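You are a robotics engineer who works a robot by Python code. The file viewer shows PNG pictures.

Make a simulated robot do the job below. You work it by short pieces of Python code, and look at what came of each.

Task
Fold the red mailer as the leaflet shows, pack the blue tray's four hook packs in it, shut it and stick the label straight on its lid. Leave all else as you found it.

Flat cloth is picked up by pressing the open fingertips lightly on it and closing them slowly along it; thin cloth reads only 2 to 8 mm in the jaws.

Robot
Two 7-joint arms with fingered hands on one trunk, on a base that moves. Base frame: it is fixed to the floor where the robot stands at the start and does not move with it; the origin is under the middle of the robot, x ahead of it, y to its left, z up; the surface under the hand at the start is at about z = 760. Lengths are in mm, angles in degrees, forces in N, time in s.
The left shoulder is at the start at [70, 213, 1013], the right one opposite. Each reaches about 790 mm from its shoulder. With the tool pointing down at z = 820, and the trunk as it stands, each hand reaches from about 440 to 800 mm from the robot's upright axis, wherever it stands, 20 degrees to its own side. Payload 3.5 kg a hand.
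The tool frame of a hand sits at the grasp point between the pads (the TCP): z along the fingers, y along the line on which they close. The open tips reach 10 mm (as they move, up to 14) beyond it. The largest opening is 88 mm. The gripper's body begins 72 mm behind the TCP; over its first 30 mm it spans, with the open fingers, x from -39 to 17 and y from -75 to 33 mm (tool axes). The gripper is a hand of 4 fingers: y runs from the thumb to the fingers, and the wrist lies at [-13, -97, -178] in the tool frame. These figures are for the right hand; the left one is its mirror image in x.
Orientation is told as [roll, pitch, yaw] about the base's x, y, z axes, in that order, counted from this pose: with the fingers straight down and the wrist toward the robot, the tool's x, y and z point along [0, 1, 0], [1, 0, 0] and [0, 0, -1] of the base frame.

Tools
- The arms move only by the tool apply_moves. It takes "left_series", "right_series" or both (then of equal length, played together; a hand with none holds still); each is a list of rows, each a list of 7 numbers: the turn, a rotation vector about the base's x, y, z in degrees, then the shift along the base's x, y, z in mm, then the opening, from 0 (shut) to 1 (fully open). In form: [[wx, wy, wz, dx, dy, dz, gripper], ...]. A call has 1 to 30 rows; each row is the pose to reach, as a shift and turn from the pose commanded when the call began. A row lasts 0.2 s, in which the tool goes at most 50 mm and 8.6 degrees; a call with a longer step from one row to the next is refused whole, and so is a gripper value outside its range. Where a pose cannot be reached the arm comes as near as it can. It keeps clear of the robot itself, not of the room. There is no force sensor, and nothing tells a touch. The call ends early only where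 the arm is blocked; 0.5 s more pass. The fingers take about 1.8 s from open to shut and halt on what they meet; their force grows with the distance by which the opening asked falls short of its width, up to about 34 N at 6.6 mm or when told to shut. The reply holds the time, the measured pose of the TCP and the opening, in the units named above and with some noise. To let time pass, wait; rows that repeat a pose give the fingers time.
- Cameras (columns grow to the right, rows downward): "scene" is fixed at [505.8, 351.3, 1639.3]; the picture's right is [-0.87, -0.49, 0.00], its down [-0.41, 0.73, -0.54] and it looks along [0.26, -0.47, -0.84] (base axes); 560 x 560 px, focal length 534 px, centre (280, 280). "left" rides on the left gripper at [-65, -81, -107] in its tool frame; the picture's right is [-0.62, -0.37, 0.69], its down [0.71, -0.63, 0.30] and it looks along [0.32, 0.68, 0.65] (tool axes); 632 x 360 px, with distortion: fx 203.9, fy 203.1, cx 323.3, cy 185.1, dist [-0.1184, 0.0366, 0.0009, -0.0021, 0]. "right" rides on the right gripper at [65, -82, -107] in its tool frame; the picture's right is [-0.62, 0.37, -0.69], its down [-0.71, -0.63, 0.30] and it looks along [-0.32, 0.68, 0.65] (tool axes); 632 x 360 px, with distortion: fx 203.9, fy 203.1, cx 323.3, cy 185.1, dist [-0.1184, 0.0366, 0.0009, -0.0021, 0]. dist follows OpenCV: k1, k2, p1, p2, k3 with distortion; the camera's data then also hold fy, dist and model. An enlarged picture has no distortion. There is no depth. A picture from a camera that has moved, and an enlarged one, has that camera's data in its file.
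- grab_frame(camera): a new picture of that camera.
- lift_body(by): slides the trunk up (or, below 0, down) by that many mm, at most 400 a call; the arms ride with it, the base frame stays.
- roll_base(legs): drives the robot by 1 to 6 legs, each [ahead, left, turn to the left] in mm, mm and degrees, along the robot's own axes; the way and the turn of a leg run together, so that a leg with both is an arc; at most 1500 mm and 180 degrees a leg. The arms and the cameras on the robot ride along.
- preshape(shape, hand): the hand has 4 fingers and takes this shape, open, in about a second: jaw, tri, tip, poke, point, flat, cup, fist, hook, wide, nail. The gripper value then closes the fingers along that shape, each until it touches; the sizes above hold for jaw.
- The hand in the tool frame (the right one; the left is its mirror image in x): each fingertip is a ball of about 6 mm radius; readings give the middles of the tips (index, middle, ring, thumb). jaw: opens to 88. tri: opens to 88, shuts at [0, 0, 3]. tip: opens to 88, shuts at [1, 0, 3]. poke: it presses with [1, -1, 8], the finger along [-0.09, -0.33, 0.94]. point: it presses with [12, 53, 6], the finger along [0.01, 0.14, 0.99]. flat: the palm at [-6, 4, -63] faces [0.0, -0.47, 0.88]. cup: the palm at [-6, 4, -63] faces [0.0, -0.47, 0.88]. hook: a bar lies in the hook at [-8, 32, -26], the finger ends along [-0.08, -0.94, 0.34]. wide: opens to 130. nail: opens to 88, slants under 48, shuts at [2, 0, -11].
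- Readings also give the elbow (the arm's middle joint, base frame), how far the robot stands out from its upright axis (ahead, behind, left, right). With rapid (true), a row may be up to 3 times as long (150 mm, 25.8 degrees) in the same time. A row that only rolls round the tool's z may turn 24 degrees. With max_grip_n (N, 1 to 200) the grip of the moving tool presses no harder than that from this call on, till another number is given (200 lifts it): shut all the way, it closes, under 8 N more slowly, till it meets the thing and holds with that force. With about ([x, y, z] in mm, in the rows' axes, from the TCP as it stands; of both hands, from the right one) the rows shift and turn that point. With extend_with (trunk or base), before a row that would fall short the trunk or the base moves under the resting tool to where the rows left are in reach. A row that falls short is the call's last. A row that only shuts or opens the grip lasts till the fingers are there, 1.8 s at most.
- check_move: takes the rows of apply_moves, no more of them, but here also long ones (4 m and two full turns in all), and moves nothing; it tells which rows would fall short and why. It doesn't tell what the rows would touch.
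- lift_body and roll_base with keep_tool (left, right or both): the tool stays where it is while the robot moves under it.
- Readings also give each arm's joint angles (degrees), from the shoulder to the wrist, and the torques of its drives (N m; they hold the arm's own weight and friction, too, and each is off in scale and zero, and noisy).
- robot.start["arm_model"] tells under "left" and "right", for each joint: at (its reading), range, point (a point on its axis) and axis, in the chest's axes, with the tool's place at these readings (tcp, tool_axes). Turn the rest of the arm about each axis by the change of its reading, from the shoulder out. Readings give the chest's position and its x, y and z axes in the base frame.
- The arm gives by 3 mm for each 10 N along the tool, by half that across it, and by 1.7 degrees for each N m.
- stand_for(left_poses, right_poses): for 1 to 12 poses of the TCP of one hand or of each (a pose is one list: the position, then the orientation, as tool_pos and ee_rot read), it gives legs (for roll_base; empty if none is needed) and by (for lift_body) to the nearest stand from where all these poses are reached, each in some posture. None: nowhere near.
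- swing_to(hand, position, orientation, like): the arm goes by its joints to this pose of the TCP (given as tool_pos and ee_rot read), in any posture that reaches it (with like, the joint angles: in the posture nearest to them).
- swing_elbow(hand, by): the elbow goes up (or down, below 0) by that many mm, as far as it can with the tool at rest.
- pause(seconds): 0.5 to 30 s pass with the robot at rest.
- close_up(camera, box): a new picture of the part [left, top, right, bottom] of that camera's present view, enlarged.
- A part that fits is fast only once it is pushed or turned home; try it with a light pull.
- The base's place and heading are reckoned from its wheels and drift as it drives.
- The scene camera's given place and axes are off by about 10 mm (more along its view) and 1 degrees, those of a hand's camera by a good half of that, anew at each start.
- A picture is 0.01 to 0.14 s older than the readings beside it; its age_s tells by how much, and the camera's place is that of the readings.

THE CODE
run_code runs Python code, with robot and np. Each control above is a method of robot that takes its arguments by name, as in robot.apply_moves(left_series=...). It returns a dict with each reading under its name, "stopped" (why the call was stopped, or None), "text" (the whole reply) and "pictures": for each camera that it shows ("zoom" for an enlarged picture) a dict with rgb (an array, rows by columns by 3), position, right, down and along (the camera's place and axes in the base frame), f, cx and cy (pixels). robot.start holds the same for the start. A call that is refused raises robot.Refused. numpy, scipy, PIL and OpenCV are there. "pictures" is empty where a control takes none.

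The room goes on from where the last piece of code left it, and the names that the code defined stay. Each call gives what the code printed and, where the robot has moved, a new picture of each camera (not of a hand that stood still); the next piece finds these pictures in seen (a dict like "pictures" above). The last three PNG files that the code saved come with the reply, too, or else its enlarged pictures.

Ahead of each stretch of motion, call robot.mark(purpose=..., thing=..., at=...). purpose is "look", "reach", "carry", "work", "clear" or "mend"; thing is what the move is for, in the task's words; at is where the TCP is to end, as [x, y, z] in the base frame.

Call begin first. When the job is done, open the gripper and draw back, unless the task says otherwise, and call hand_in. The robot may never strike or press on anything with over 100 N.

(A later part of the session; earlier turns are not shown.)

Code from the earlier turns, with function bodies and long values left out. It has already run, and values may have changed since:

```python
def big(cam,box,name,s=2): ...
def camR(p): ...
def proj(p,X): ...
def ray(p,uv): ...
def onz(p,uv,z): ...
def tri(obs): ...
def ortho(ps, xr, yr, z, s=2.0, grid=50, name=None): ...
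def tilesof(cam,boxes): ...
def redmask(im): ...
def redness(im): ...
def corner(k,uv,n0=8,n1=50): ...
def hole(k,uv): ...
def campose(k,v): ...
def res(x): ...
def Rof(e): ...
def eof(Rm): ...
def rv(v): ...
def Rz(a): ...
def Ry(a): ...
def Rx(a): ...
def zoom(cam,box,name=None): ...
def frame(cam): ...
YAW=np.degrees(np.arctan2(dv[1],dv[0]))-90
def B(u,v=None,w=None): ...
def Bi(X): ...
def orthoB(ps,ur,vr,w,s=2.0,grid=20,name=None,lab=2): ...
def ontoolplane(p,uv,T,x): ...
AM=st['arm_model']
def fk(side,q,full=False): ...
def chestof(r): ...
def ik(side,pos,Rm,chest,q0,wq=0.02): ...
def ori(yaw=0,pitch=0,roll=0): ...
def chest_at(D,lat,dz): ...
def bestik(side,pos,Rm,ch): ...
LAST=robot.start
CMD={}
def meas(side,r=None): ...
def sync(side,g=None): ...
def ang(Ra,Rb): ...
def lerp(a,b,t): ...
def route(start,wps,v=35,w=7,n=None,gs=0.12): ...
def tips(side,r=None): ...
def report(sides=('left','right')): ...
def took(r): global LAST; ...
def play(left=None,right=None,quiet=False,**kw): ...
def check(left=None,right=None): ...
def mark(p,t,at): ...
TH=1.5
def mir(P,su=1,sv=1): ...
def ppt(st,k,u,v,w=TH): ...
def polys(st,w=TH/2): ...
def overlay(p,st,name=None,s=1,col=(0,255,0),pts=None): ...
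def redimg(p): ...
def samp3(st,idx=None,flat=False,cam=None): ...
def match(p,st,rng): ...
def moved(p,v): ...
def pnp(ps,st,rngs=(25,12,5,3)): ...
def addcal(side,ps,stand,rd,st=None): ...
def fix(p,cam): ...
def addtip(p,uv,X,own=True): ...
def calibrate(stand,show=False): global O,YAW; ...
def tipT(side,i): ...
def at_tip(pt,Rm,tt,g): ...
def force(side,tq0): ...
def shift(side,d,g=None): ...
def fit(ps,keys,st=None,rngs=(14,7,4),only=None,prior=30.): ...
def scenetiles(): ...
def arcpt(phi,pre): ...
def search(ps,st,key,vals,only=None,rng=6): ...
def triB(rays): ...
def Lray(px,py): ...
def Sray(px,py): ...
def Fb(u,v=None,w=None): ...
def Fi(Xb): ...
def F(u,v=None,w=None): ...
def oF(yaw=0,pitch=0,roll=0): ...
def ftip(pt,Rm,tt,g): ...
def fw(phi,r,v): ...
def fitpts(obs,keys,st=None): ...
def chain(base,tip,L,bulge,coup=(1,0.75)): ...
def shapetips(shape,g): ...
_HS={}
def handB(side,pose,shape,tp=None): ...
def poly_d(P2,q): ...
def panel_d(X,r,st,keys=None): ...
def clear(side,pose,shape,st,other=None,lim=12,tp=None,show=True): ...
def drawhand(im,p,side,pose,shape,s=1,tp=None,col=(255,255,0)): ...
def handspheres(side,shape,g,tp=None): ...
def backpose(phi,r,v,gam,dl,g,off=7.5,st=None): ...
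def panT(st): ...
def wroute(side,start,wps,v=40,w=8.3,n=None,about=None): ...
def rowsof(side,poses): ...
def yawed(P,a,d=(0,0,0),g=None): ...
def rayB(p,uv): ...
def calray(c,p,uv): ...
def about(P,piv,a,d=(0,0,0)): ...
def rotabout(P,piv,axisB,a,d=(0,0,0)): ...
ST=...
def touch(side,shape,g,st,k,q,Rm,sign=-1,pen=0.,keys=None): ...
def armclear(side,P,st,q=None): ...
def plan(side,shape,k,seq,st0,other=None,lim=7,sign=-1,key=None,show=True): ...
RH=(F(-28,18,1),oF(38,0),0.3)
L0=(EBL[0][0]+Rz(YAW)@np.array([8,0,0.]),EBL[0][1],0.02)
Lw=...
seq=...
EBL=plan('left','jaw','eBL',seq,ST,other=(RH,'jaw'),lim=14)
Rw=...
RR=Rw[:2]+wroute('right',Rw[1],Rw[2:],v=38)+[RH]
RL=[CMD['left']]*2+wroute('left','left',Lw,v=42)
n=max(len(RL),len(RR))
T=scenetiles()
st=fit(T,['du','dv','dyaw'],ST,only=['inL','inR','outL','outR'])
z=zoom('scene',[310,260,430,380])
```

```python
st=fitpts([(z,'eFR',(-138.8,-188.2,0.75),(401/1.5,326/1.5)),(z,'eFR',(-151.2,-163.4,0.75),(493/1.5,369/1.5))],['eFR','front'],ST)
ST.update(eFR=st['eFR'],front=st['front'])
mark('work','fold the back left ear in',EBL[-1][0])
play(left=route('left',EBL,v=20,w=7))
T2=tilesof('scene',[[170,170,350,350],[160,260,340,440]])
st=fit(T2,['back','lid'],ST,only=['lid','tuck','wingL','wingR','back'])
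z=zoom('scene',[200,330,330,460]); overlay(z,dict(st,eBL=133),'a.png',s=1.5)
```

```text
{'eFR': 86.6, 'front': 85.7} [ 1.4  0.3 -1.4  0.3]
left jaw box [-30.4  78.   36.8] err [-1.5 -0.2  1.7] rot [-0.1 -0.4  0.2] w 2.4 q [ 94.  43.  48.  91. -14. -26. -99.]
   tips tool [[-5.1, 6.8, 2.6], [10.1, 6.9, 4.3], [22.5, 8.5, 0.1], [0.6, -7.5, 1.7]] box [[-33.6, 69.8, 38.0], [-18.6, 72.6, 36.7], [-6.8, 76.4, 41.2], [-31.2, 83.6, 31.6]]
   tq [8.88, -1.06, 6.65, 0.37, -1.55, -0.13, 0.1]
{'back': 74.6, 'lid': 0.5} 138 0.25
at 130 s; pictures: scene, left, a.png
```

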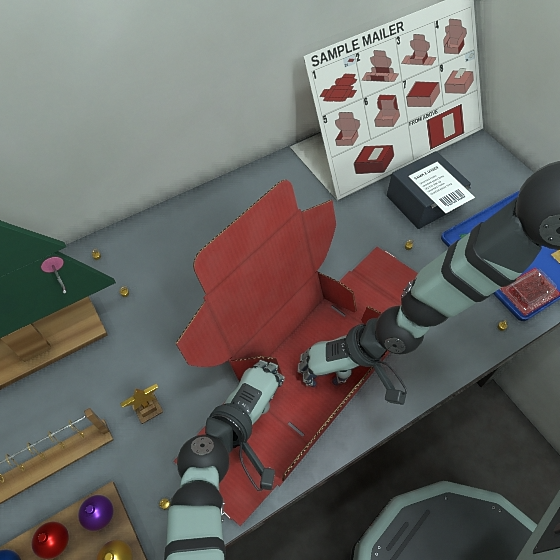

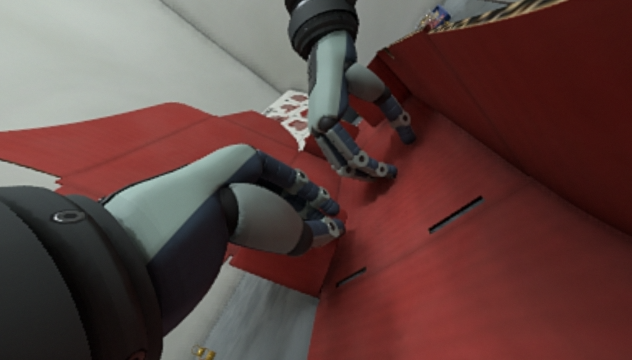

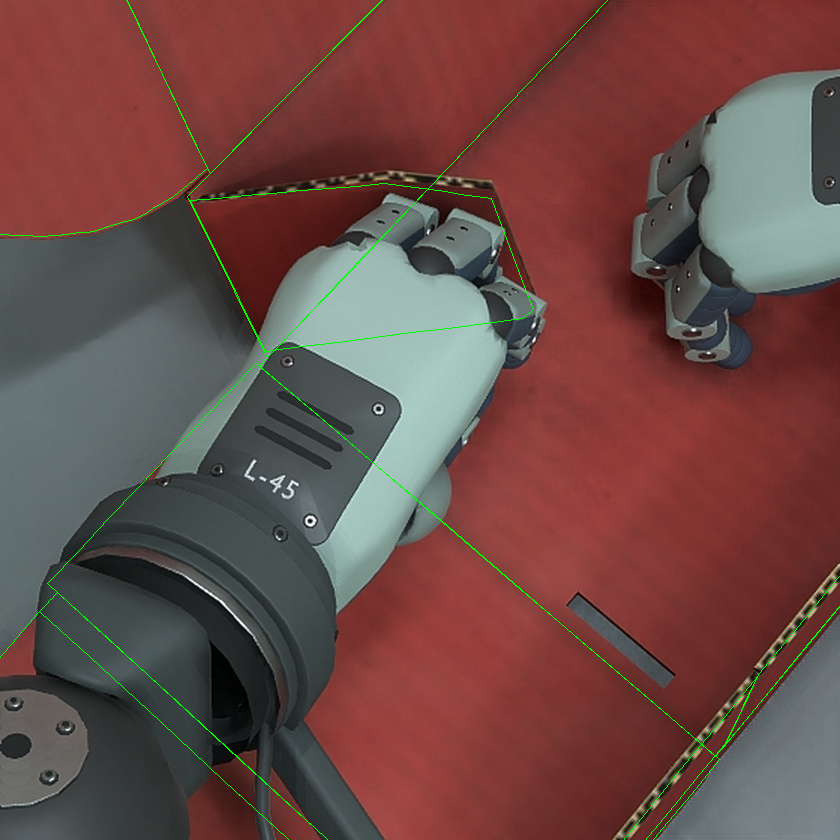

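```python
ST.update(back=st['back'],eBL=90)
seq=[(0,(-103,168),(-50,-25,-5),0.02),(25,(-103,168),(-56,-27,0),0.02),(50,(-103,168),(-66,-28,0),0.02),(75,(-103,165),(-77,-29,0),0.02),(100,(-103,163),(-88,-30,0),0.02),(120,(-103,164),(-95,-31,0),0.02),(134,(-103,166),(-98,-32,0),0.02)]
EFL=plan('left','jaw','eFL',seq,ST,other=(CMD['right'],'jaw'),lim=12)
A0=(EFL[0][0]+Rz(YAW)@np.array([-12,0,0.]),EFL[0][1],0.02)
Lw=[(F(19,118,31),oF(-76,-29),0.02),(F(14,150,34),oF(-73,-28),0.02),(F(-5,162,85),oF(-66,-27),0.02),(F(-55,166,108),oF(-58,-26),0.02),(F(-114,168,95),oF(-51,-25,-4),0.02),A0]
RL=wroute('left','left',Lw,v=35)
for P in RL: print(Fi(Bi(P[0])).round(),end=''); clear('left',P,'jaw',ST,other=(CMD['right'],'jaw'),lim=16)
r=check(left=RL+route(A0,EFL,v=20))
```

```text
0 tcp [-120.  168.   22.] q [  96.   77.   40.  134.   -9.    8. -112.] 0.0
    left eFL:prox2 0,mid2 2,tip2 8,prox1 8 | table:tip3 9
25 tcp [-86. 176.  25.] q [  97.   74.   41.  127.   -9.    2. -113.] 0.0
    left eFL:prox2 0,mid2 1,prox1 2,mid1 4 | table:tip3 12
50 tcp [-56. 169.  27.] q [  98.   67.   44.  116.   -7.  -13. -111.] 0.0
    left eFL:prox1 0,mid1 1,mid2 3,prox2 3
75 tcp [-37. 150.  28.] q [  97.   58.   46.  105.   -8.  -26. -110.] 0.0
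    left eFL:prox1 0,mid1 1,tip1 5,mid2 6
100 tcp [-29. 124.  29.] q [  94.   50.   48.   95.   -9.  -37. -109.] 0.0
    left eFL:mid1 0,prox1 0,mid0 3,tip1 3 | eBL:tip2 10,mid2 11
120 tcp [-29. 103.  29.] q [  93.   44.   50.   90.  -10.  -44. -110.] 0.0
    left eFL:mid0 0,tip0 0,mid1 1,prox1 2
134 tcp [-32.  90.  29.] q [  91.   42.   51.   88.  -10.  -46. -110.] 0.0
    left eFL:tip0 0,mid0 0,prox0 3,mid1 4
[ 18. 124.  32.]    left eBL:prox1 -9,mid1 -8,mid0 -7,tip0 -6
[ 12. 151.  41.]    left 
[  2. 158.  67.]    left 
[-12. 162.  88.]    left 
[-35. 164.  99.]    left 
[-59. 166. 107.]    left 
[-89. 167. 100.]    left 
[-116.  168.   88.]    left 
[-124.  168.   55.]    left eFL:mid2 7,tip2 9,mid1 14
[-132.  168.   22.]    left eFL:prox2 12,mid2 14 | table:tip1 15
every row is in reach
left fingertips at the last pose, as now bent (base frame): [[623.0, 89.0, 795.0], [637.0, 84.0, 794.0], [650.0, 81.0, 798.0], [632.0, 99.0, 788.0]]
at 130 s; pictures: scene
```

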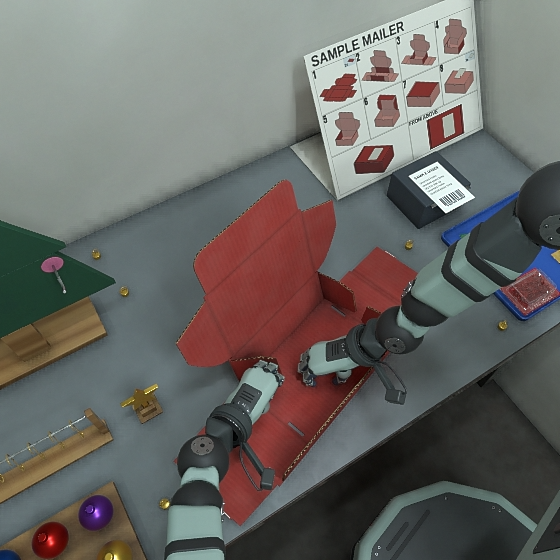

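```python
for i in (0,1): EFL[i]=(EFL[i][0]+np.array([0,0,3.]),EFL[i][1],0.02)
A0=(A0[0]+np.array([0,0,3.]),A0[1],0.02); Lw[-1]=A0; Lw[-2]=(F(-120,168,95),oF(-51,-25,-4),0.02)
RL=wroute('left','left',Lw,v=35)
mark('reach','front left ear of the red mailer',A0[0])
play(left=RL,quiet=True)
mark('work','fold the front left ear in',EFL[-1][0])
play(left=route(A0,EFL,v=20,w=7))
T=scenetiles(); T2=tilesof('scene',[[170,170,350,350],[160,260,340,440]])
st=fit(T,['du','dv','dyaw'],ST,only=['inL','inR','outL','outR'])
st=fit(T2,['back','lid'],st,only=['lid','tuck','wingL','wingR','back'])
z=zoom('scene',[205,345,345,485]); overlay(z,dict(st,eFL=133),'a.png',s=1.5)
```

```text
left jaw box [-89.4  75.2  31.2] err [-1.5  0.5  2.5] rot [-0.2  0.3 -0.2] w 2.4 q [  96.   40.   42.   89.  -19.  -45. -104.]
   tips tool [[-5.0, 5.9, 2.4], [9.1, 7.5, 4.2], [23.0, 7.3, 1.3], [0.6, -7.5, 1.7]] box [[-95.1, 69.5, 32.4], [-81.3, 65.7, 31.7], [-67.3, 66.0, 33.9], [-88.3, 80.6, 25.8]]
   tq [9.59, -1.05, 5.81, 0.42, -1.3, -0.29, 0.06]
{'du': -52.3, 'dv': -13.4, 'dyaw': 2.3} 85 0.22
{'back': 74.4, 'lid': 0.6} 142 0.27
at 135 s; pictures: scene, left, a.png
```

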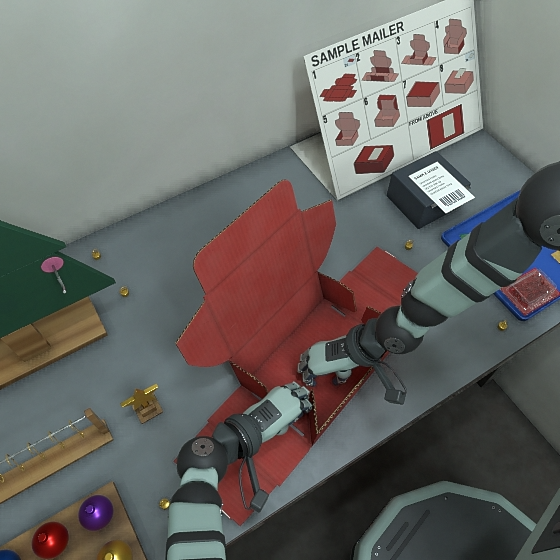

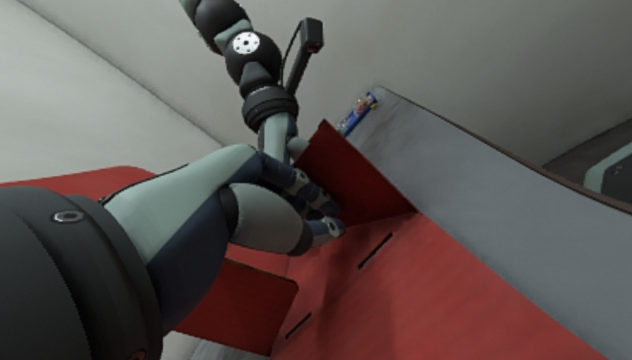

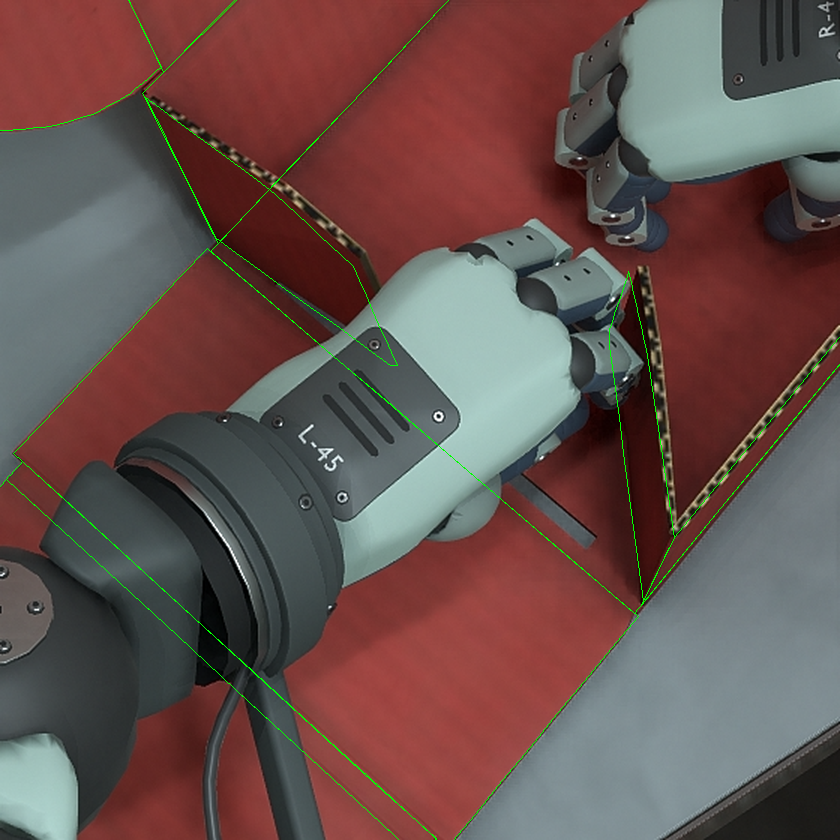

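```python
ST.update(du=st['du'],dv=st['dv'],dyaw=st['dyaw'],back=st['back'],eBL=93,eFL=92)
def tilted(st,a):
    # tilt about back edge u=79.7
    s=dict(st); piv=np.array([79.7,0,0.]); d=piv-Ry(a)@piv; d=Rz(st['dyaw'])@d
    s.update(pitch=a,du=st['du']+d[0],dv=st['dv']+d[1],dw=d[2]); return s
stT=tilted(dict(ST,back=84,outL=-3,outR=-3),19)
print(Fi(ppt(stT,'inL',-72,278,0)),Fi(ppt(stT,'inL',0,278,0)),Fi(ppt(stT,'outL',-79,196,0)))
MT={'right':np.array([-8.9,85.6,-12.1]),'left':np.array([8.9,85.6,-12.1])}
res_=[]
for yaw in (-40,-55,-70):
  for pitch in (-15,-25,-32):
    for roll in (0,-10,10):
      for pt in ((-35,225),(-35,245)):
        Rm=oF(yaw,pitch,roll); P=ftip((pt[0],pt[1],10),Rm,MT['left'],1.0)
        X,r,N=handB('left',P,'flat'); D=clear('left',P,'flat',stT,show=False); P=(P[0]+np.array([0,0,3-D['table'].min()]),Rm,1.0)
        D=clear('left',P,'flat',stT,show=False); q,e=armclear('left',P,stT)
        m={k:round(float(v.min())) for k,v in D.items() if v.min()<20}
        res_.append((round(min(D['inL'].min(),D['outL'].min(),D['strL'].min()),1),yaw,pitch,roll,pt,Fi(Bi(P[0])).round(),N[int(np.argmin(D['inL']))],m,q.round(),round(e,1)))
res_.sort(key=lambda z:-z[0])
for r in res_[:25]: print(r)
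print(np.array(AM['left']['range']))
```

```text
[-66.47 277.74  41.45] [  1.61 277.74  18.01] [-71.69 195.85  47.78]
(np.float64(11.0), -40, -32, -10, (-35, 225), array([-93., 260., -42.]), 'prox2', {'inL': 11, 'table': 3}, array([  84.,   77.,   32.,  112.,  -34.,  -13., -109.]), np.float64(0.0))
(np.float64(10.6), -40, -32, -10, (-35, 245), array([-93., 280., -42.]), 'prox1', {'inL': 11, 'table': 3}, array([  85.,   79.,   32.,  109.,  -32.,  -17., -108.]), np.float64(0.0))
(np.float64(9.6), -40, -32, 0, (-35, 225), array([-91., 261., -43.]), 'prox2', {'inL': 10, 'table': 3}, array([  82.,   77.,   31.,  117.,  -39.,   -2., -119.]), np.float64(0.0))
(np.float64(9.2), -40, -32, 0, (-35, 245), array([-91., 281., -43.]), 'mid2', {'inL': 9, 'table': 3}, array([  84.,   80.,   31.,  115.,  -37.,   -5., -118.]), np.float64(0.0))
(np.float64(7.5), -55, -32, -10, (-35, 245), array([-82., 294., -42.]), 'prox1', {'inL': 8, 'table': 3}, array([  87.,   74.,   34.,   96.,  -28.,  -36., -105.]), np.float64(0.0))
(np.float64(7.3), -55, -32, 0, (-35, 245), array([-80., 294., -44.]), 'mid2', {'inL': 7, 'table': 3}, array([  89.,   77.,   32.,  103.,  -29.,  -26., -115.]), np.float64(0.0))
(np.float64(6.8), -40, -25, 0, (-35, 245), array([-96., 285., -37.]), 'prox2', {'inL': 7, 'table': 3}, array([  91.,   86.,   34.,  120.,  -19.,   -1., -118.]), np.float64(0.0))
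(np.float64(6.2), -55, -32, -10, (-35, 225), array([-82., 274., -42.]), 'prox2', {'inL': 6, 'table': 3}, array([  87.,   73.,   34.,   99.,  -28.,  -32., -106.]), np.float64(0.0))
(np.float64(5.5), -40, -25, -10, (-35, 245), array([-98., 284., -34.]), 'prox1', {'inL': 5, 'table': 3}, array([  93.,   86.,   35.,  115.,  -14.,  -13., -109.]), np.float64(0.0))
(np.float64(5.0), -40, -25, -10, (-35, 225), array([-98., 264., -34.]), 'prox1', {'inL': 5, 'table': 3}, array([  94.,   83.,   33.,  117.,  -17.,   -9., -109.]), np.float64(0.0))
(np.float64(4.9), -55, -32, 0, (-35, 225), array([-80., 274., -43.]), 'prox2', {'inL': 5, 'table': 3}, array([  88.,   76.,   32.,  106.,  -29.,  -22., -115.]), np.float64(0.0))
(np.float64(4.3), -40, -25, 0, (-35, 225), array([-96., 265., -37.]), 'prox2', {'inL': 4, 'table': 3}, array([  91.,   82.,   32.,  122.,  -23.,    3., -118.]), np.float64(0.0))
(np.float64(4.3), -70, -32, 0, (-35, 245), array([-66., 304., -44.]), 'mid2', {'inL': 4, 'table': 3}, array([  87.,   70.,   34.,   88.,  -29.,  -44., -111.]), np.float64(0.0))
(np.float64(4.2), -55, -25, 0, (-35, 245), array([-84., 299., -37.]), 'mid2', {'inL': 4, 'table': 3}, array([  98.,   83.,   33.,  108.,  -11.,  -21., -119.]), np.float64(0.0))
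(np.float64(3.8), -55, -32, 10, (-35, 245), array([-78., 295., -43.]), 'mid2', {'inL': 4, 'table': 3}, array([  87.,   79.,   31.,  109.,  -33.,  -15., -124.]), np.float64(0.0))
(np.float64(3.7), -55, -25, -10, (-35, 245), array([-86., 299., -34.]), 'prox1', {'inL': 4, 'table': 3}, array([ 100.,   78.,   30.,  102.,  -11.,  -32., -109.]), np.float64(0.0))
(np.float64(1.8), -40, -32, 10, (-35, 225), array([-89., 262., -37.]), 'mid2', {'strL': 20, 'inL': 2, 'table': 3}, array([  78.,   76.,   31.,  122.,  -48.,    9., -131.]), np.float64(0.0))
(np.float64(1.6), -40, -25, 10, (-35, 245), array([-94., 286., -34.]), 'mid2', {'inL': 2, 'table': 3}, array([  88.,   85.,   32.,  125.,  -29.,   10., -129.]), np.float64(0.0))
(np.float64(1.0), -70, -25, 0, (-35, 245), array([-68., 310., -37.]), 'mid2', {'inL': 1, 'table': 3}, array([ 101.,   71.,   26.,   94.,  -16.,  -40., -116.]), np.float64(0.0))
(np.float64(0.9), -70, -32, 10, (-35, 245), array([-64., 304., -43.]), 'mid2', {'inL': 1, 'table': 3}, array([  89.,   73.,   31.,   95.,  -31.,  -35., -120.]), np.float64(0.0))
(np.float64(0.8), -40, -32, 10, (-35, 245), array([-89., 282., -37.]), 'mid2', {'inL': 1, 'table': 3}, array([  80.,   79.,   30.,  121.,  -45.,    5., -129.]), np.float64(0.0))
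(np.float64(0.7), -40, -25, 10, (-35, 225), array([-94., 266., -34.]), 'prox2', {'inL': 1, 'table': 3}, array([  87.,   80.,   31.,  127.,  -33.,   14., -130.]), np.float64(0.0))
(np.float64(0.6), -55, -25, 0, (-35, 225), array([-84., 279., -37.]), 'prox2', {'inL': 1, 'table': 3}, array([  98.,   80.,   31.,  111.,  -13.,  -17., -118.]), np.float64(0.0))
(np.float64(0.6), -70, -25, -10, (-35, 245), array([-70., 310., -34.]), 'prox1', {'inL': 1, 'table': 3, 'bell2': 17}, array([  97.,   67.,   29.,   87.,  -17.,  -50., -107.]), np.float64(0.0))
(np.float64(0.3), -55, -25, -10, (-35, 225), array([-86., 279., -34.]), 'prox1', {'inL': 0, 'table': 3}, array([  99.,   76.,   30.,  104.,  -12.,  -28., -108.]), np.float64(0.0))
[[ -66.  170.]
 [ -23.  147.]
 [-147.  147.]
 [   2.  144.]
 [ -84.   84.]
 [-115.  115.]
 [-172.  172.]]
at 135 s; pictures: none, as the robot has not moved
```

```python
Re=oF(-62,-10)
def earpose(th,lift=0.):
    s=dict(ST,back=th); e=Fi(ppt(s,'eBL',143.2,179.4,0.75))   # point of the top edge, 65 mm from the hinge
    return ftip(e+np.array([0,-0.5,6.3+lift]),Re,np.array([9,6.3,3.3]),0.02),e
E0,e0=earpose(74.4,10); E1,e1=earpose(74.4); E2,e2=earpose(81); E3,e3=earpose(88.5)
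print(e0,e3)
Lw=[(F(-26,122,30),oF(-94,-30),0.02),(F(-22,150,36),oF(-88,-27),0.02),(F(-14,150,82),oF(-78,-20),0.02),(F(4,132,106),oF(-68,-14),0.02),E0]
RL=wroute('left','left',Lw,v=34)
for P in RL: print(Fi(Bi(P[0])).round(),end=''); clear('left',P,'jaw',ST,other=(CMD['right'],'jaw'),lim=16)
for P,th in ((E1,74.4),(E2,81),(E3,88.5)): print(Fi(Bi(P[0])).round(),end=''); clear('left',P,'jaw',dict(ST,back=th),other=(CMD['right'],'jaw'),lim=16)
clear('right',CMD['right'],'jaw',dict(ST,back=90),lim=30)
```

```text
[ 33.28 110.89  80.55] [ 15.21 110.89  67.13]
[-26. 121.  30.]    left eFL:mid0 -6,tip1 -6,prox1 -6,tip0 -5 | eBL:tip2 7,mid2 9,prox2 12 | outL:tip3 15
[-22. 150.  36.]    left eFL:prox1 15,mid1 16
[-18. 149.  57.]    left 
[-15. 150.  78.]    left 
[ -5. 141.  93.]    left 
[  6. 130. 105.]    left 
[ 22. 112.  99.]    left eBL:tip1 9,tip2 11,tip3 11,tip0 13
[ 22. 112.  89.]    left eBL:tip1 -1,tip2 2,tip3 3,tip0 4
[ 13. 112.  83.]    left eBL:tip1 -1,tip2 1,tip3 4,tip0 5
[  4. 112.  76.]    left eFL:tip3 5,tip0 10 | eBL:tip1 -1,tip2 -1,tip3 5,mid2 6
    right floor:tip2 -7,tip1 -5,tip3 -5,tip0 -4 | front:palm 15,ring 16,tmeta 16,tprox 18 | table:tip3 -9,tip1 -8,tip0 -8,tip2 -5
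at 135 s; pictures: none, as the robot has not moved
```

```python
mark('reach','top edge of the back left ear',E0[0])
play(left=RL,quiet=True)
mark('work','square up the back wall by its ear',E3[0])
play(left=[E1,E2,E3])
T2=tilesof('scene',[[170,170,350,350],[160,260,340,440]])
st=search(T2,ST,'back',list(range(72,94,2)),only=['lid','tuck','wingL','wingR','back'],rng=4)
st=fit(T2,['back','lid'],st,only=['lid','tuck','wingL','wingR','back'])
z=zoom('scene',[205,345,345,485]); overlay(z,st,'a.png',s=1.5)
```

```text
left jaw box [-54.5  99.9  78.2] err [-1.9  1.1  2.7] rot [ 0.  0. -0.] w 1.2 q [120.  42.  40. 111.   8.  -4. -80.]
   tips tool [[-5.0, 7.2, 4.3], [9.1, 7.5, 3.3], [23.0, 6.9, -0.7], [0.6, -7.5, 1.7]] box [[-54.9, 90.6, 75.3], [-42.7, 97.6, 76.3], [-31.3, 105.7, 80.1], [-57.6, 106.3, 75.3]]
   tq [8.47, -1.59, 6.25, -0.56, -1.27, 0.0, 0.1]
back {72: 8, 74: 8, 76: 9, 78: 16, 80: 16, 82: 21, 84: 108, 86: 15, 88: 15, 90: 11, 92: 16}
{'back': 83.8, 'lid': 0.1} 131 0.26
at 138 s; pictures: scene, left, a.png
```

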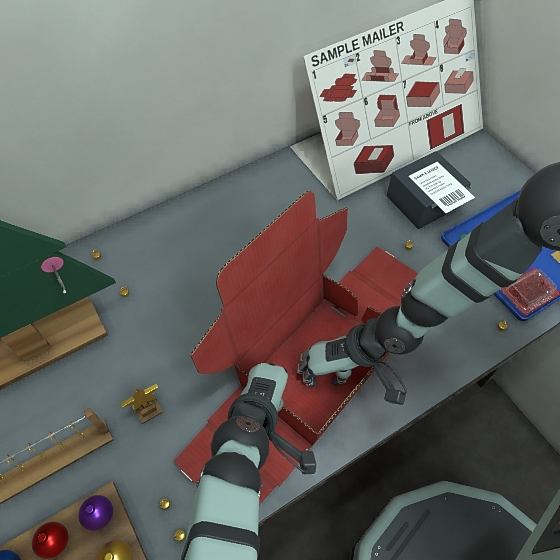

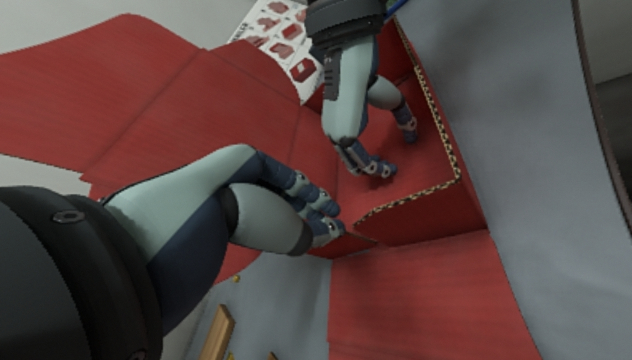

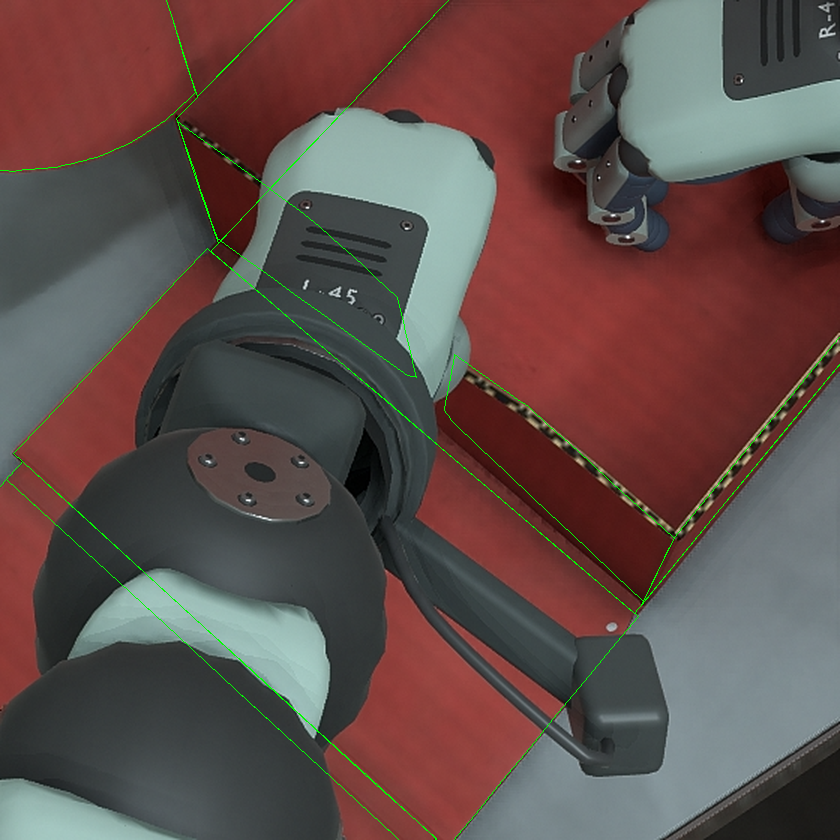

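```python
ST.update(back=83.8,lid=0.2,eFL=90.5)
PW=np.array([-82.2,2,51.])
Rp=oF(5,0)
RP=(F(PW),Rp,0.4)
Rw=[(F(-30,16,60),oF(34,0),0.3),(F(-38,12,96),oF(24,0),0.35),(F(-76,3,97),oF(8,0),0.4),RP]
RR=wroute('right','right',Rw,v=30)
Rf=oF(-40,-30,-10)
LI=ftip((-42,236,10),Rf,MT['left'],1.0)
X,r,N=handB('left',LI,'flat'); D=clear('left',LI,'flat',stT,lim=25); print(Fi(Bi(LI[0])),D['table'].min())
dirF=Rz(YAW+ST['dyaw']-40)@np.array([1,0,0.])
LPre=(LI[0]-58*dirF+np.array([0,0,2.]),Rf,1.0)
clear('left',LPre,'flat',ST,lim=25); clear('left',LPre,'flat',stT,lim=25); print(armclear('left',LPre,ST))
LS=(F(-95,270,62),oF(-45,-24,-6),0.9)
Lw=[(F(0,120,104),oF(-60,-11),0.05),(F(-40,190,105),oF(-53,-17,-3),0.45),LS]
RL=wroute('left','left',Lw,v=38,n=len(RR))
print(len(RL),len(RR))
for i in range(max(len(RL),len(RR))):
    a,b=RL[min(i,len(RL)-1)],RR[min(i,len(RR)-1)]
    Da=clear('left',a,'jaw',ST,other=(b,'jaw'),show=False); Db=clear('right',b,'jaw',ST,show=False)
    print(i,{k:round(float(v.min())) for k,v in Da.items() if v.min()<20},{k:round(float(v.min())) for k,v in Db.items() if v.min()<14},armclear('right',b,ST)[0].round())
clear('left',(LS[0],LS[1],1.0),'flat',ST,lim=30)
r=check(left=RL+[(LPre[0],LPre[1],0.9)],right=RR)
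print(LAST['stands out'],LAST['robot x, y, heading'],LAST['left_elbow'],Bi(np.array(LAST['left_elbow'])))
```

```text
left inL:prox1 13,prox2 13,mid2 14,mid1 15 | table:tip2 1,mid2 3,tip1 4,tip0 5
[-101.8   271.99  -41.78] 1.1594518106078793
    left inL:tip2 10,tip1 11,mid1 21,mid2 23 | table:tip2 3,tip1 6
    left table:tip2 3,tip1 6
(array([  98.95,   95.98,   24.02,  114.74,  -16.57,  -22.93, -117.8 ]), np.float64(0.011906791253243518))
8 7
0 {} {} [130.  -9.  21. 112.  -3.  17. -22.]
1 {} {} [135.  -8.  22. 115.  -1.  15. -18.]
2 {} {} [141.  -9.  25. 118.   5.  14.  -8.]
3 {} {} [145. -11.  28. 121.  11.  14.   4.]
4 {} {'front': 12} [149. -15.  32. 126.  17.  15.  18.]
5 {} {'front': 13} [147. -18.  33. 127.  21.  17.  27.]
6 {} {} [141. -20.  34. 126.  26.  21.  31.]
7 {} {} [141. -20.  34. 126.  26.  21.  31.]
    left 
every row is in reach
left fingertips at the last pose, as now bent (base frame): [[558.0, 322.0, 726.0], [570.0, 330.0, 725.0], [580.0, 340.0, 725.0], [554.0, 335.0, 720.0]]
right fingertips at the last pose, as now bent (base frame): [[584.0, 20.0, 812.0], [584.0, 6.0, 812.0], [581.0, -8.0, 815.0], [545.0, 18.0, 813.0]]
[542.0, 265.0, 473.0, 273.0] [161.5, 127.7, -13.0] [530.5, 446.1, 1168.2] [-264.41  395.54  405.35]
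at 138 s; pictures: scene
```

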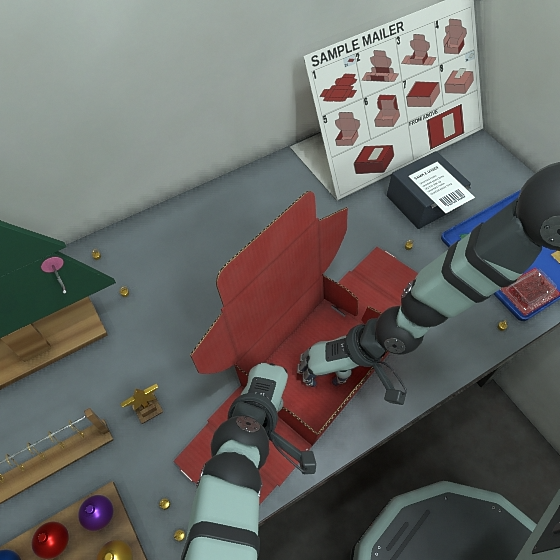

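```python
mark('reach','front wall and left side panel of the red mailer',RP[0])
play(left=RL,right=RR,quiet=True)
took(robot.preshape(shape='flat',hand='left')); CMD['left']=(CMD['left'][0],CMD['left'][1],1.0)
LMid=(F(-140,305,5),Rf,1.0)
play(left=route('left',[LMid,LPre],v=35),right=[(RP[0],RP[1],0.0)],max_grip_n=16)
T=scenetiles()
st=fit(T,['du','dv','dyaw'],ST,only=['inL','inR','outL','outR'])
pl=frame('left'); im=overlay(pl,st,None,s=2,pts=tips('left')); im.save('b.png')
```

```text
left flat box [-211.5  288.7  -38.3] err [-0.9 -1.2  1.5] rot [-0.3 -0.1 -0.3] w 0.0 q [ 130.  122.   21.  115.   25.  -23. -132.]
   tips tool [[-10.1, 80.6, -21.6], [9.1, 88.6, -16.2], [27.0, 81.3, -19.6], [-34.8, 46.8, -40.4]] box [[-169.5, 248.2, 22.3], [-149.6, 255.4, 18.8], [-143.4, 273.7, 15.3], [-214.5, 256.7, 25.0]]
   tq [0.04, -5.95, 5.97, 2.79, -0.88, -0.51, 0.17]
right jaw box [-134.8  -15.7   52.4] err [-0.4 -1.1  1.4] rot [-0.3  0.1  0.1] w 3.9 q [136. -13.  40. 127.  36.  23.  28.]
   tips tool [[5.1, 6.2, 4.2], [-9.6, 6.8, 3.3], [-22.4, 9.1, 0.7], [1.3, -11.3, 3.5]] box [[-129.3, -9.9, 48.2], [-126.9, -24.4, 49.2], [-122.9, -36.8, 51.9], [-146.2, -15.9, 49.0]]
   tq [10.82, 4.05, 2.12, -1.15, 0.33, 0.33, 0.12]
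{'du': -54.2, 'dv': -13.6, 'dyaw': 2.3} 143 0.33
at 143 s; pictures: scene, right, left, b.png
```

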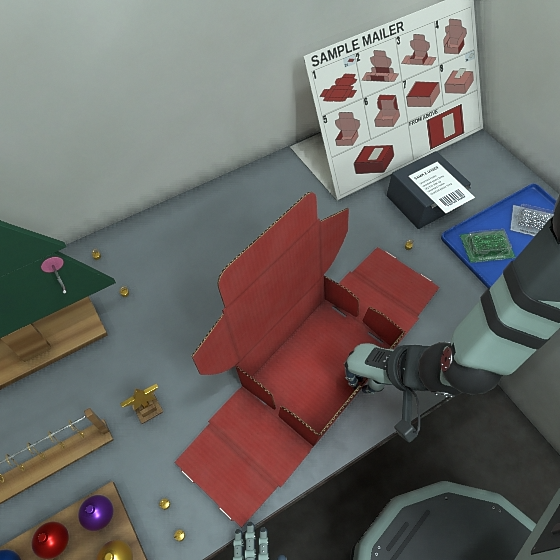

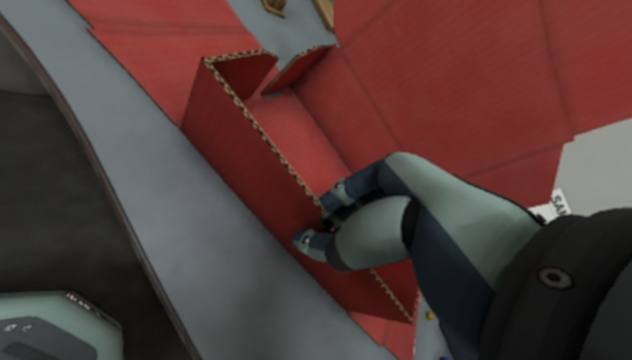

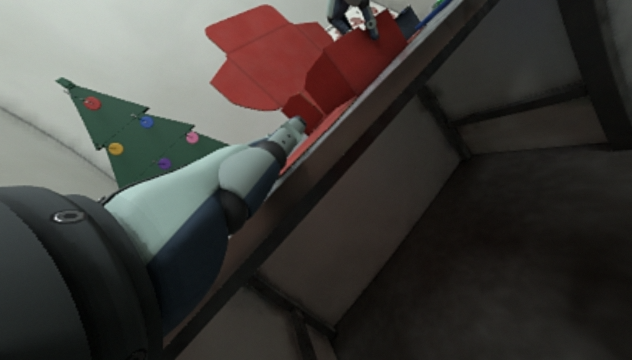

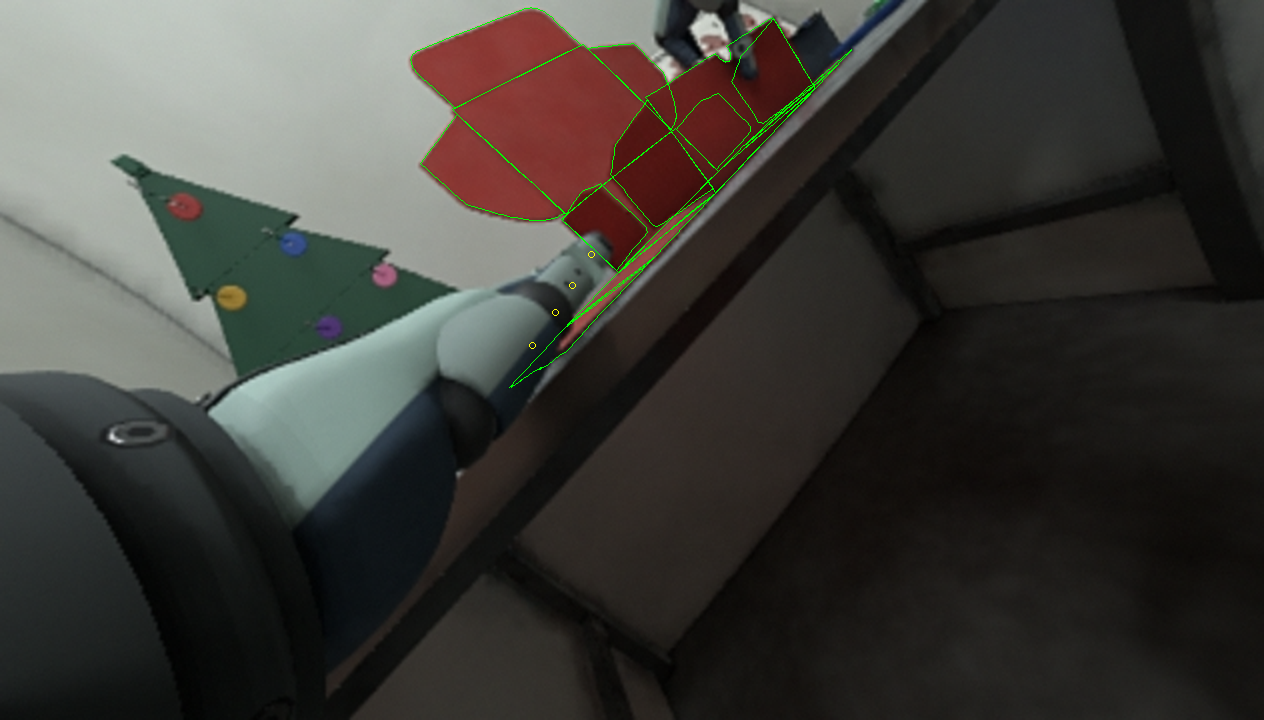

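```python
ST.update(du=st['du'],dv=st['dv'],dyaw=st['dyaw'])
_st0=shapetips
def shapetips(shape,g):
    if shape=='flat': return np.array([[10.1,80.6,-21.6],[-9.1,88.6,-16.2],[-27,81.3,-19.6],[34.8,46.8,-40.4]])
    return _st0(shape,g)
for k in [k for k in _HS if k[1]=='flat']: del _HS[k]
MT={'right':np.array([-9.1,88.6,-16.2]),'left':np.array([9.1,88.6,-16.2])}
RP=CMD['right']
def tiltpose(P,a,hp=0.4):
    p=Fi(Bi(P[0])); piv=np.array([79.7,0,0.]); p2=piv+Ry(a)@(p-piv)
    return (F(p2),rv(Rz(YAW+ST['dyaw'])@np.array([0,1.,0])*a*hp)@P[1],P[2])
mark('work','tilt the red mailer by its front wall',tiltpose(RP,19)[0])
play(right=[tiltpose(RP,a) for a in (3,8,14,19)],left=[(LPre[0]-np.array([0,0,5.]),Rf,1.0)])
T=scenetiles(); T2=tilesof('scene',[[170,170,350,350],[160,260,340,440]])
pl=frame('left')
stT=tilted(dict(ST,outL=-3,outR=-3),19)
stT=fit(T+T2+[pl],['du','dv','dw','dyaw','pitch','roll','outL','outR','back'],stT)
overlay(pl,stT,'b.png',s=2,pts=tips('left')); overlay(frame('scene'),stT,'a.png',s=2)
```

```text
left flat box [-212.7  289.1  -43.7] err [-2.1 -0.8  1.1] rot [-0.3  0.  -0.5] w 0.0 q [ 131.  122.   20.  114.   25.  -23. -133.]
   tips tool [[-10.1, 80.6, -21.6], [9.1, 88.6, -16.2], [27.0, 81.3, -19.6], [-34.6, 47.3, -38.9]] box [[-170.7, 248.5, 16.8], [-150.8, 255.7, 13.3], [-144.6, 273.9, 9.7], [-214.8, 256.4, 18.6]]
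   tq [0.39, -5.19, 5.47, 2.73, -0.97, -0.62, 0.11]
right jaw box [-111.   -15.8  101.3] err [-1.9 -2.2  1.1] rot [-0.1  0.2  0.1] w 0.0 q [142.  -4.  40. 119.  31.   3.  16.]
   tips tool [[7.7, 5.8, 3.1], [-9.8, 1.5, 3.2], [-22.6, 0.7, 0.4], [1.5, -6.2, 2.1]] box [[-106.7, -7.4, 97.6], [-108.7, -25.3, 97.9], [-107.5, -38.1, 100.6], [-117.6, -15.1, 100.1]]
   tq [11.53, 3.15, 2.67, -3.17, 0.18, 0.32, 0.09]
{'du': -50.4, 'dv': -17.6, 'dw': 24.6, 'dyaw': -2.8, 'pitch': 18.4, 'roll': -0.0, 'outL': 0.7, 'outR': 0.2, 'back': 77.1} 783 0.37
at 144 s; pictures: scene, right, left, b.png, a.png
```

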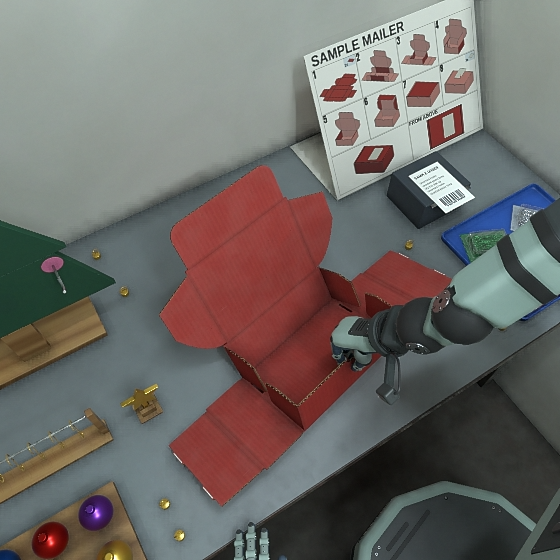

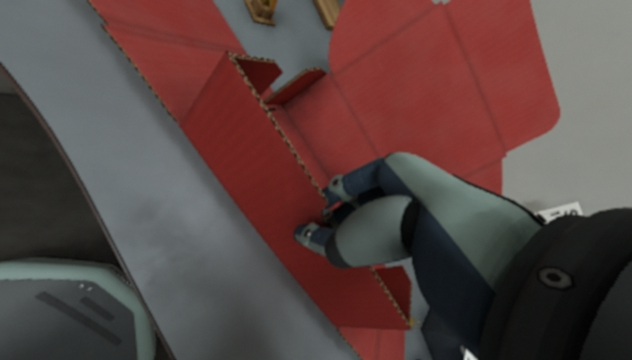

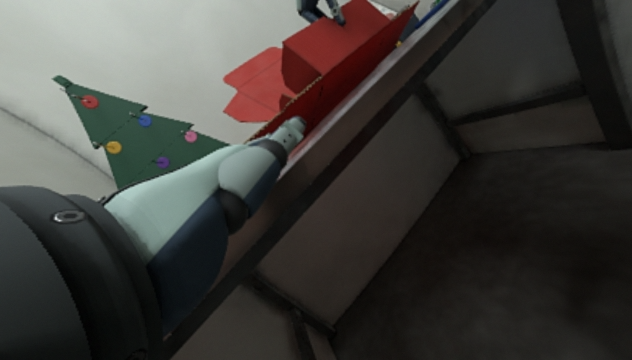

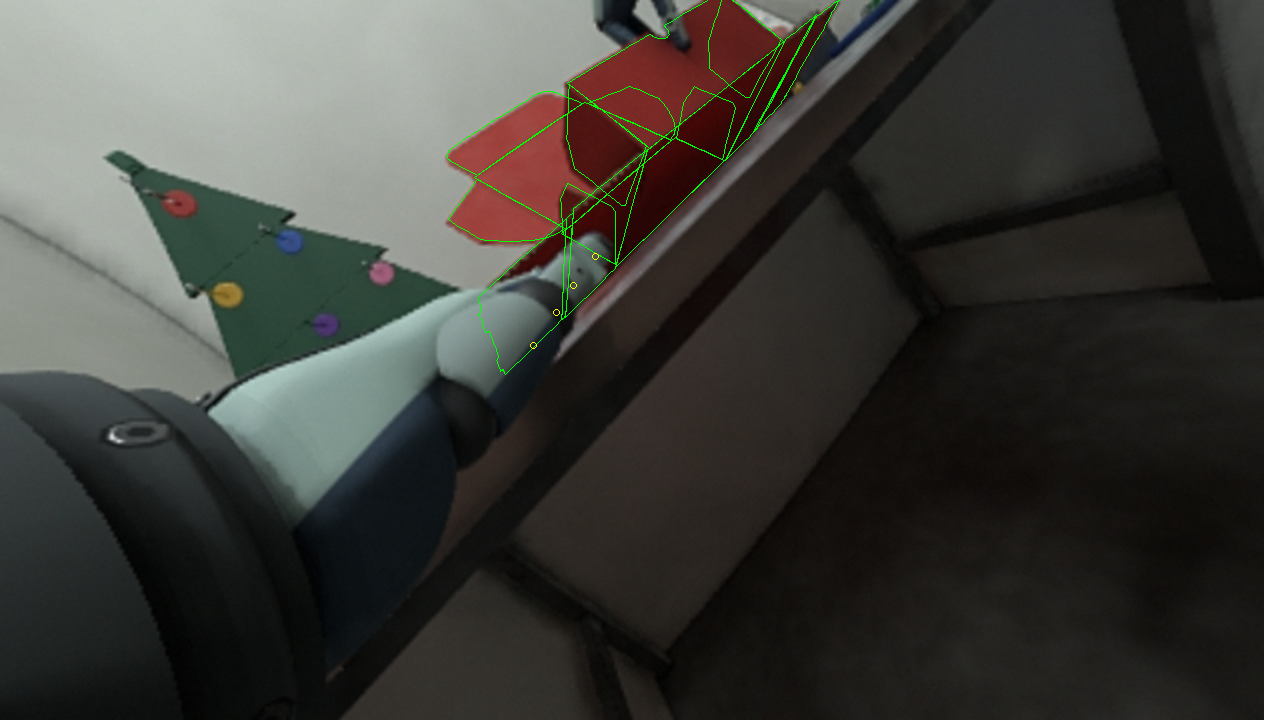

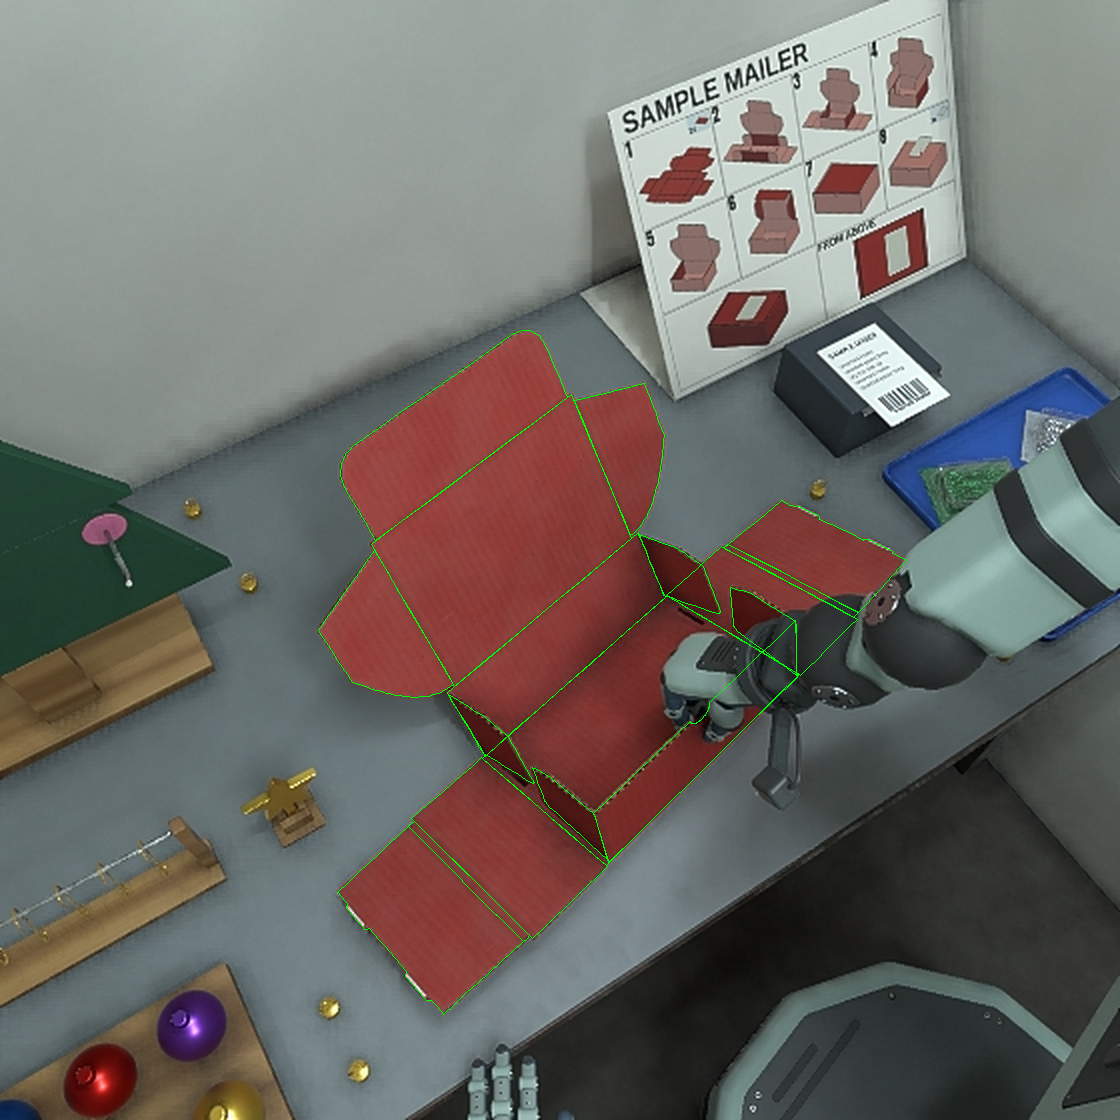

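```python
ST.update(du=stT['du']-4.1,dv=stT['dv']+0.2,dyaw=stT['dyaw'],back=77.)
Rf=CMD['left'][1]
LI=ftip((-34,228,11.5),Rf,MT['left'],1.0); print(Bi(LI[0]),Bi(CMD['left'][0]))
for P in route('left',[LI],v=30): clear('left',P,'flat',stT,lim=20)
def touch2(side,shape,g,st,k,q,Rm,tt,keys=None,sign=-1,pen=0.):
    R_,t=panT(st)[k]; base=R_@np.array([q[0],q[1],TH/2])+t; n=sign*R_[:,2]
    def d(s):
        X,r,N=handB(side,(B(base+s*n)-Rm@tt,Rm,g),shape); return min(x.min() for x in panel_d(X,r,st,keys or [k]).values())
    s=110.
    for i in range(80):
        x=d(s)
        if x<0.15 or s<-70: break
        s-=x
    return (B(base+(s-pen)*n)-Rm@tt,Rm,g)
SL=[]; q=np.array(LAST['left_joint angles'])
for a,r_,o in [(15,110,(-35,-30,-10)),(28,98,(-38,-28,-8)),(42,85,(-44,-25,-5)),(56,74,(-52,-22,0)),(70,66,(-60,-19,0)),(84,64,(-68,-17,0))]:
    s=dict(ST,outL=a); P=touch2('left','flat',1.0,s,'outL',(-34,117.5+r_),oF(*o),MT['left'],keys=['outL','strL','inL']); SL.append(P)
    q,e=armclear('left',P,s,q); print(a,Fi(Bi(P[0]+P[1]@MT['left'])).round(),q.round(),round(e,1)); clear('left',P,'flat',s,other=(RP,'jaw'),lim=12)
```

```text
[-139.36  245.26  -45.25] [-210.59  289.88  -44.78]
    left table:tip2 2,mid2 4,tip1 6,prox2 6
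    left table:tip2 2,mid2 3,tip1 5,prox2 6
    left inL:tip1 19,mid1 20 | table:tip2 2,mid2 3,tip1 5,prox2 6
15 [-34. 227.  17.] [ 159.  125.    2.  110.   32.  -11. -130.] 0.0
    left inL:mid0 0,tip0 0,prox0 1,prox1 4 | table:tip2 7,mid2 9,tip1 11,prox2 11
28 [-34. 210.  35.] [ 161.  122.    2.  115.   34.   -7. -127.] 0.0
    left outL:tip0 9 | strL:tip0 3,tip1 12,mid0 12 | inL:tip0 0,mid0 2,prox0 5,tip1 7
42 [-34. 190.  48.] [ 167.  119.   -1.  118.   38.   -5. -125.] 1.5
    left outL:tip0 1,tip1 8,mid0 10 | strL:tip0 0,mid0 6,tip1 6 | inL:tip0 1,mid0 4,tip1 6,prox0 10
56 [-34. 169.  56.] [ 167.  117.   -1.  121.   38.   -3. -129.] 16.4
    left outL:tip0 0,tip1 5,mid0 7,mid1 11 | strL:tip0 2,tip1 6,mid0 6,mid1 11 | inL:tip0 6,mid0 6,tip1 9,mid1 11
70 [-34. 149.  60.] [ 167.  115.   -1.  123.   37.   -6. -131.] 38.1
    left outL:tip0 0,tip1 2,mid0 9,mid1 11 | strL:tip0 6,tip1 9,mid0 9,mid1 11 | inL:tip0 10,mid0 11
84 [-34. 131.  64.] [ 167.  113.   -1.  124.   37.   -9. -134.] 59.4
    left eFL:tip1 10,tip0 11 | outL:tip1 -0,tip0 1,mid1 11,mid0 12 | strL:tip0 7,tip1 9
at 144 s; pictures: none, as the robot has not moved
```

```python
SL=[]; q=np.array(LAST['left_joint angles'])
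for a,r_,o in [(15,110,(-38,-28,-10)),(28,98,(-46,-24,-8)),(42,85,(-54,-20,-5)),(56,74,(-62,-17,-2)),(70,66,(-69,-15,0)),(84,64,(-75,-15,0))]:
    s=dict(ST,outL=a); P=touch2('left','flat',1.0,s,'outL',(-34,117.5+r_),oF(*o),MT['left'],keys=['outL','strL','inL']); SL.append(P)
    q,e=ik('left',P[0],P[1],chestof(LAST),np.array([110,70,35,110,0,-20,-110.])); print(a,Fi(Bi(P[0]+P[1]@MT['left'])).round(),q.round(),round(e,1)); clear('left',P,'flat',s,other=(RP,'jaw'),lim=12)
r=check(left=route('left',[LI]+SL,v=30))
print(Bi(np.array(LAST['left_elbow'])))
```

```text
15 [-34. 227.  17.] [  92.   77.   32.  110.  -23.  -15. -106.] 0.0
    left inL:mid0 0,prox0 0,tip0 0,prox1 3 | table:tip2 7,mid2 9,tip1 10
28 [-34. 210.  35.] [ 103.   78.   32.  112.   -8.  -18. -108.] 0.0
    left outL:tip0 11 | strL:tip0 5,tip1 11 | inL:tip0 0,mid0 1,prox0 4,tip1 6
42 [-34. 189.  49.] [ 110.   75.   33.  113.    2.  -19. -109.] 0.0
    left outL:tip0 3,tip1 6 | strL:tip0 0,tip1 5,mid0 9 | inL:tip0 0,mid0 4,tip1 5,mid1 8
56 [-34. 167.  57.] [ 114.   70.   33.  112.    7.  -21. -110.] 0.0
    left outL:tip0 0,tip1 2,mid0 9,mid1 10 | strL:tip0 0,tip1 4,mid0 6,mid1 9 | inL:tip0 4,mid0 6,tip1 7,mid1 9
70 [-34. 147.  60.] [ 114.   64.   34.  110.    8.  -23. -112.] 0.0
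    left outL:tip1 0,tip0 0,mid1 9,mid0 9 | strL:tip0 5,tip1 7,mid1 9,mid0 9 | inL:tip0 9,mid0 10,mid1 11,tip1 11
84 [-34. 131.  64.] [ 113.   59.   35.  106.    7.  -29. -112.] 0.0
    left eFL:tip1 10 | outL:tip1 0,tip0 3,mid1 12 | strL:tip0 8,tip1 9
every row is in reach
left fingertips at the last pose, as now bent (base frame): [[626.0, 142.0, 831.0], [645.0, 132.0, 828.0], [663.0, 140.0, 830.0], [602.0, 179.0, 840.0]]
[-573.52  470.08  191.05]
at 144 s; pictures: scene
```

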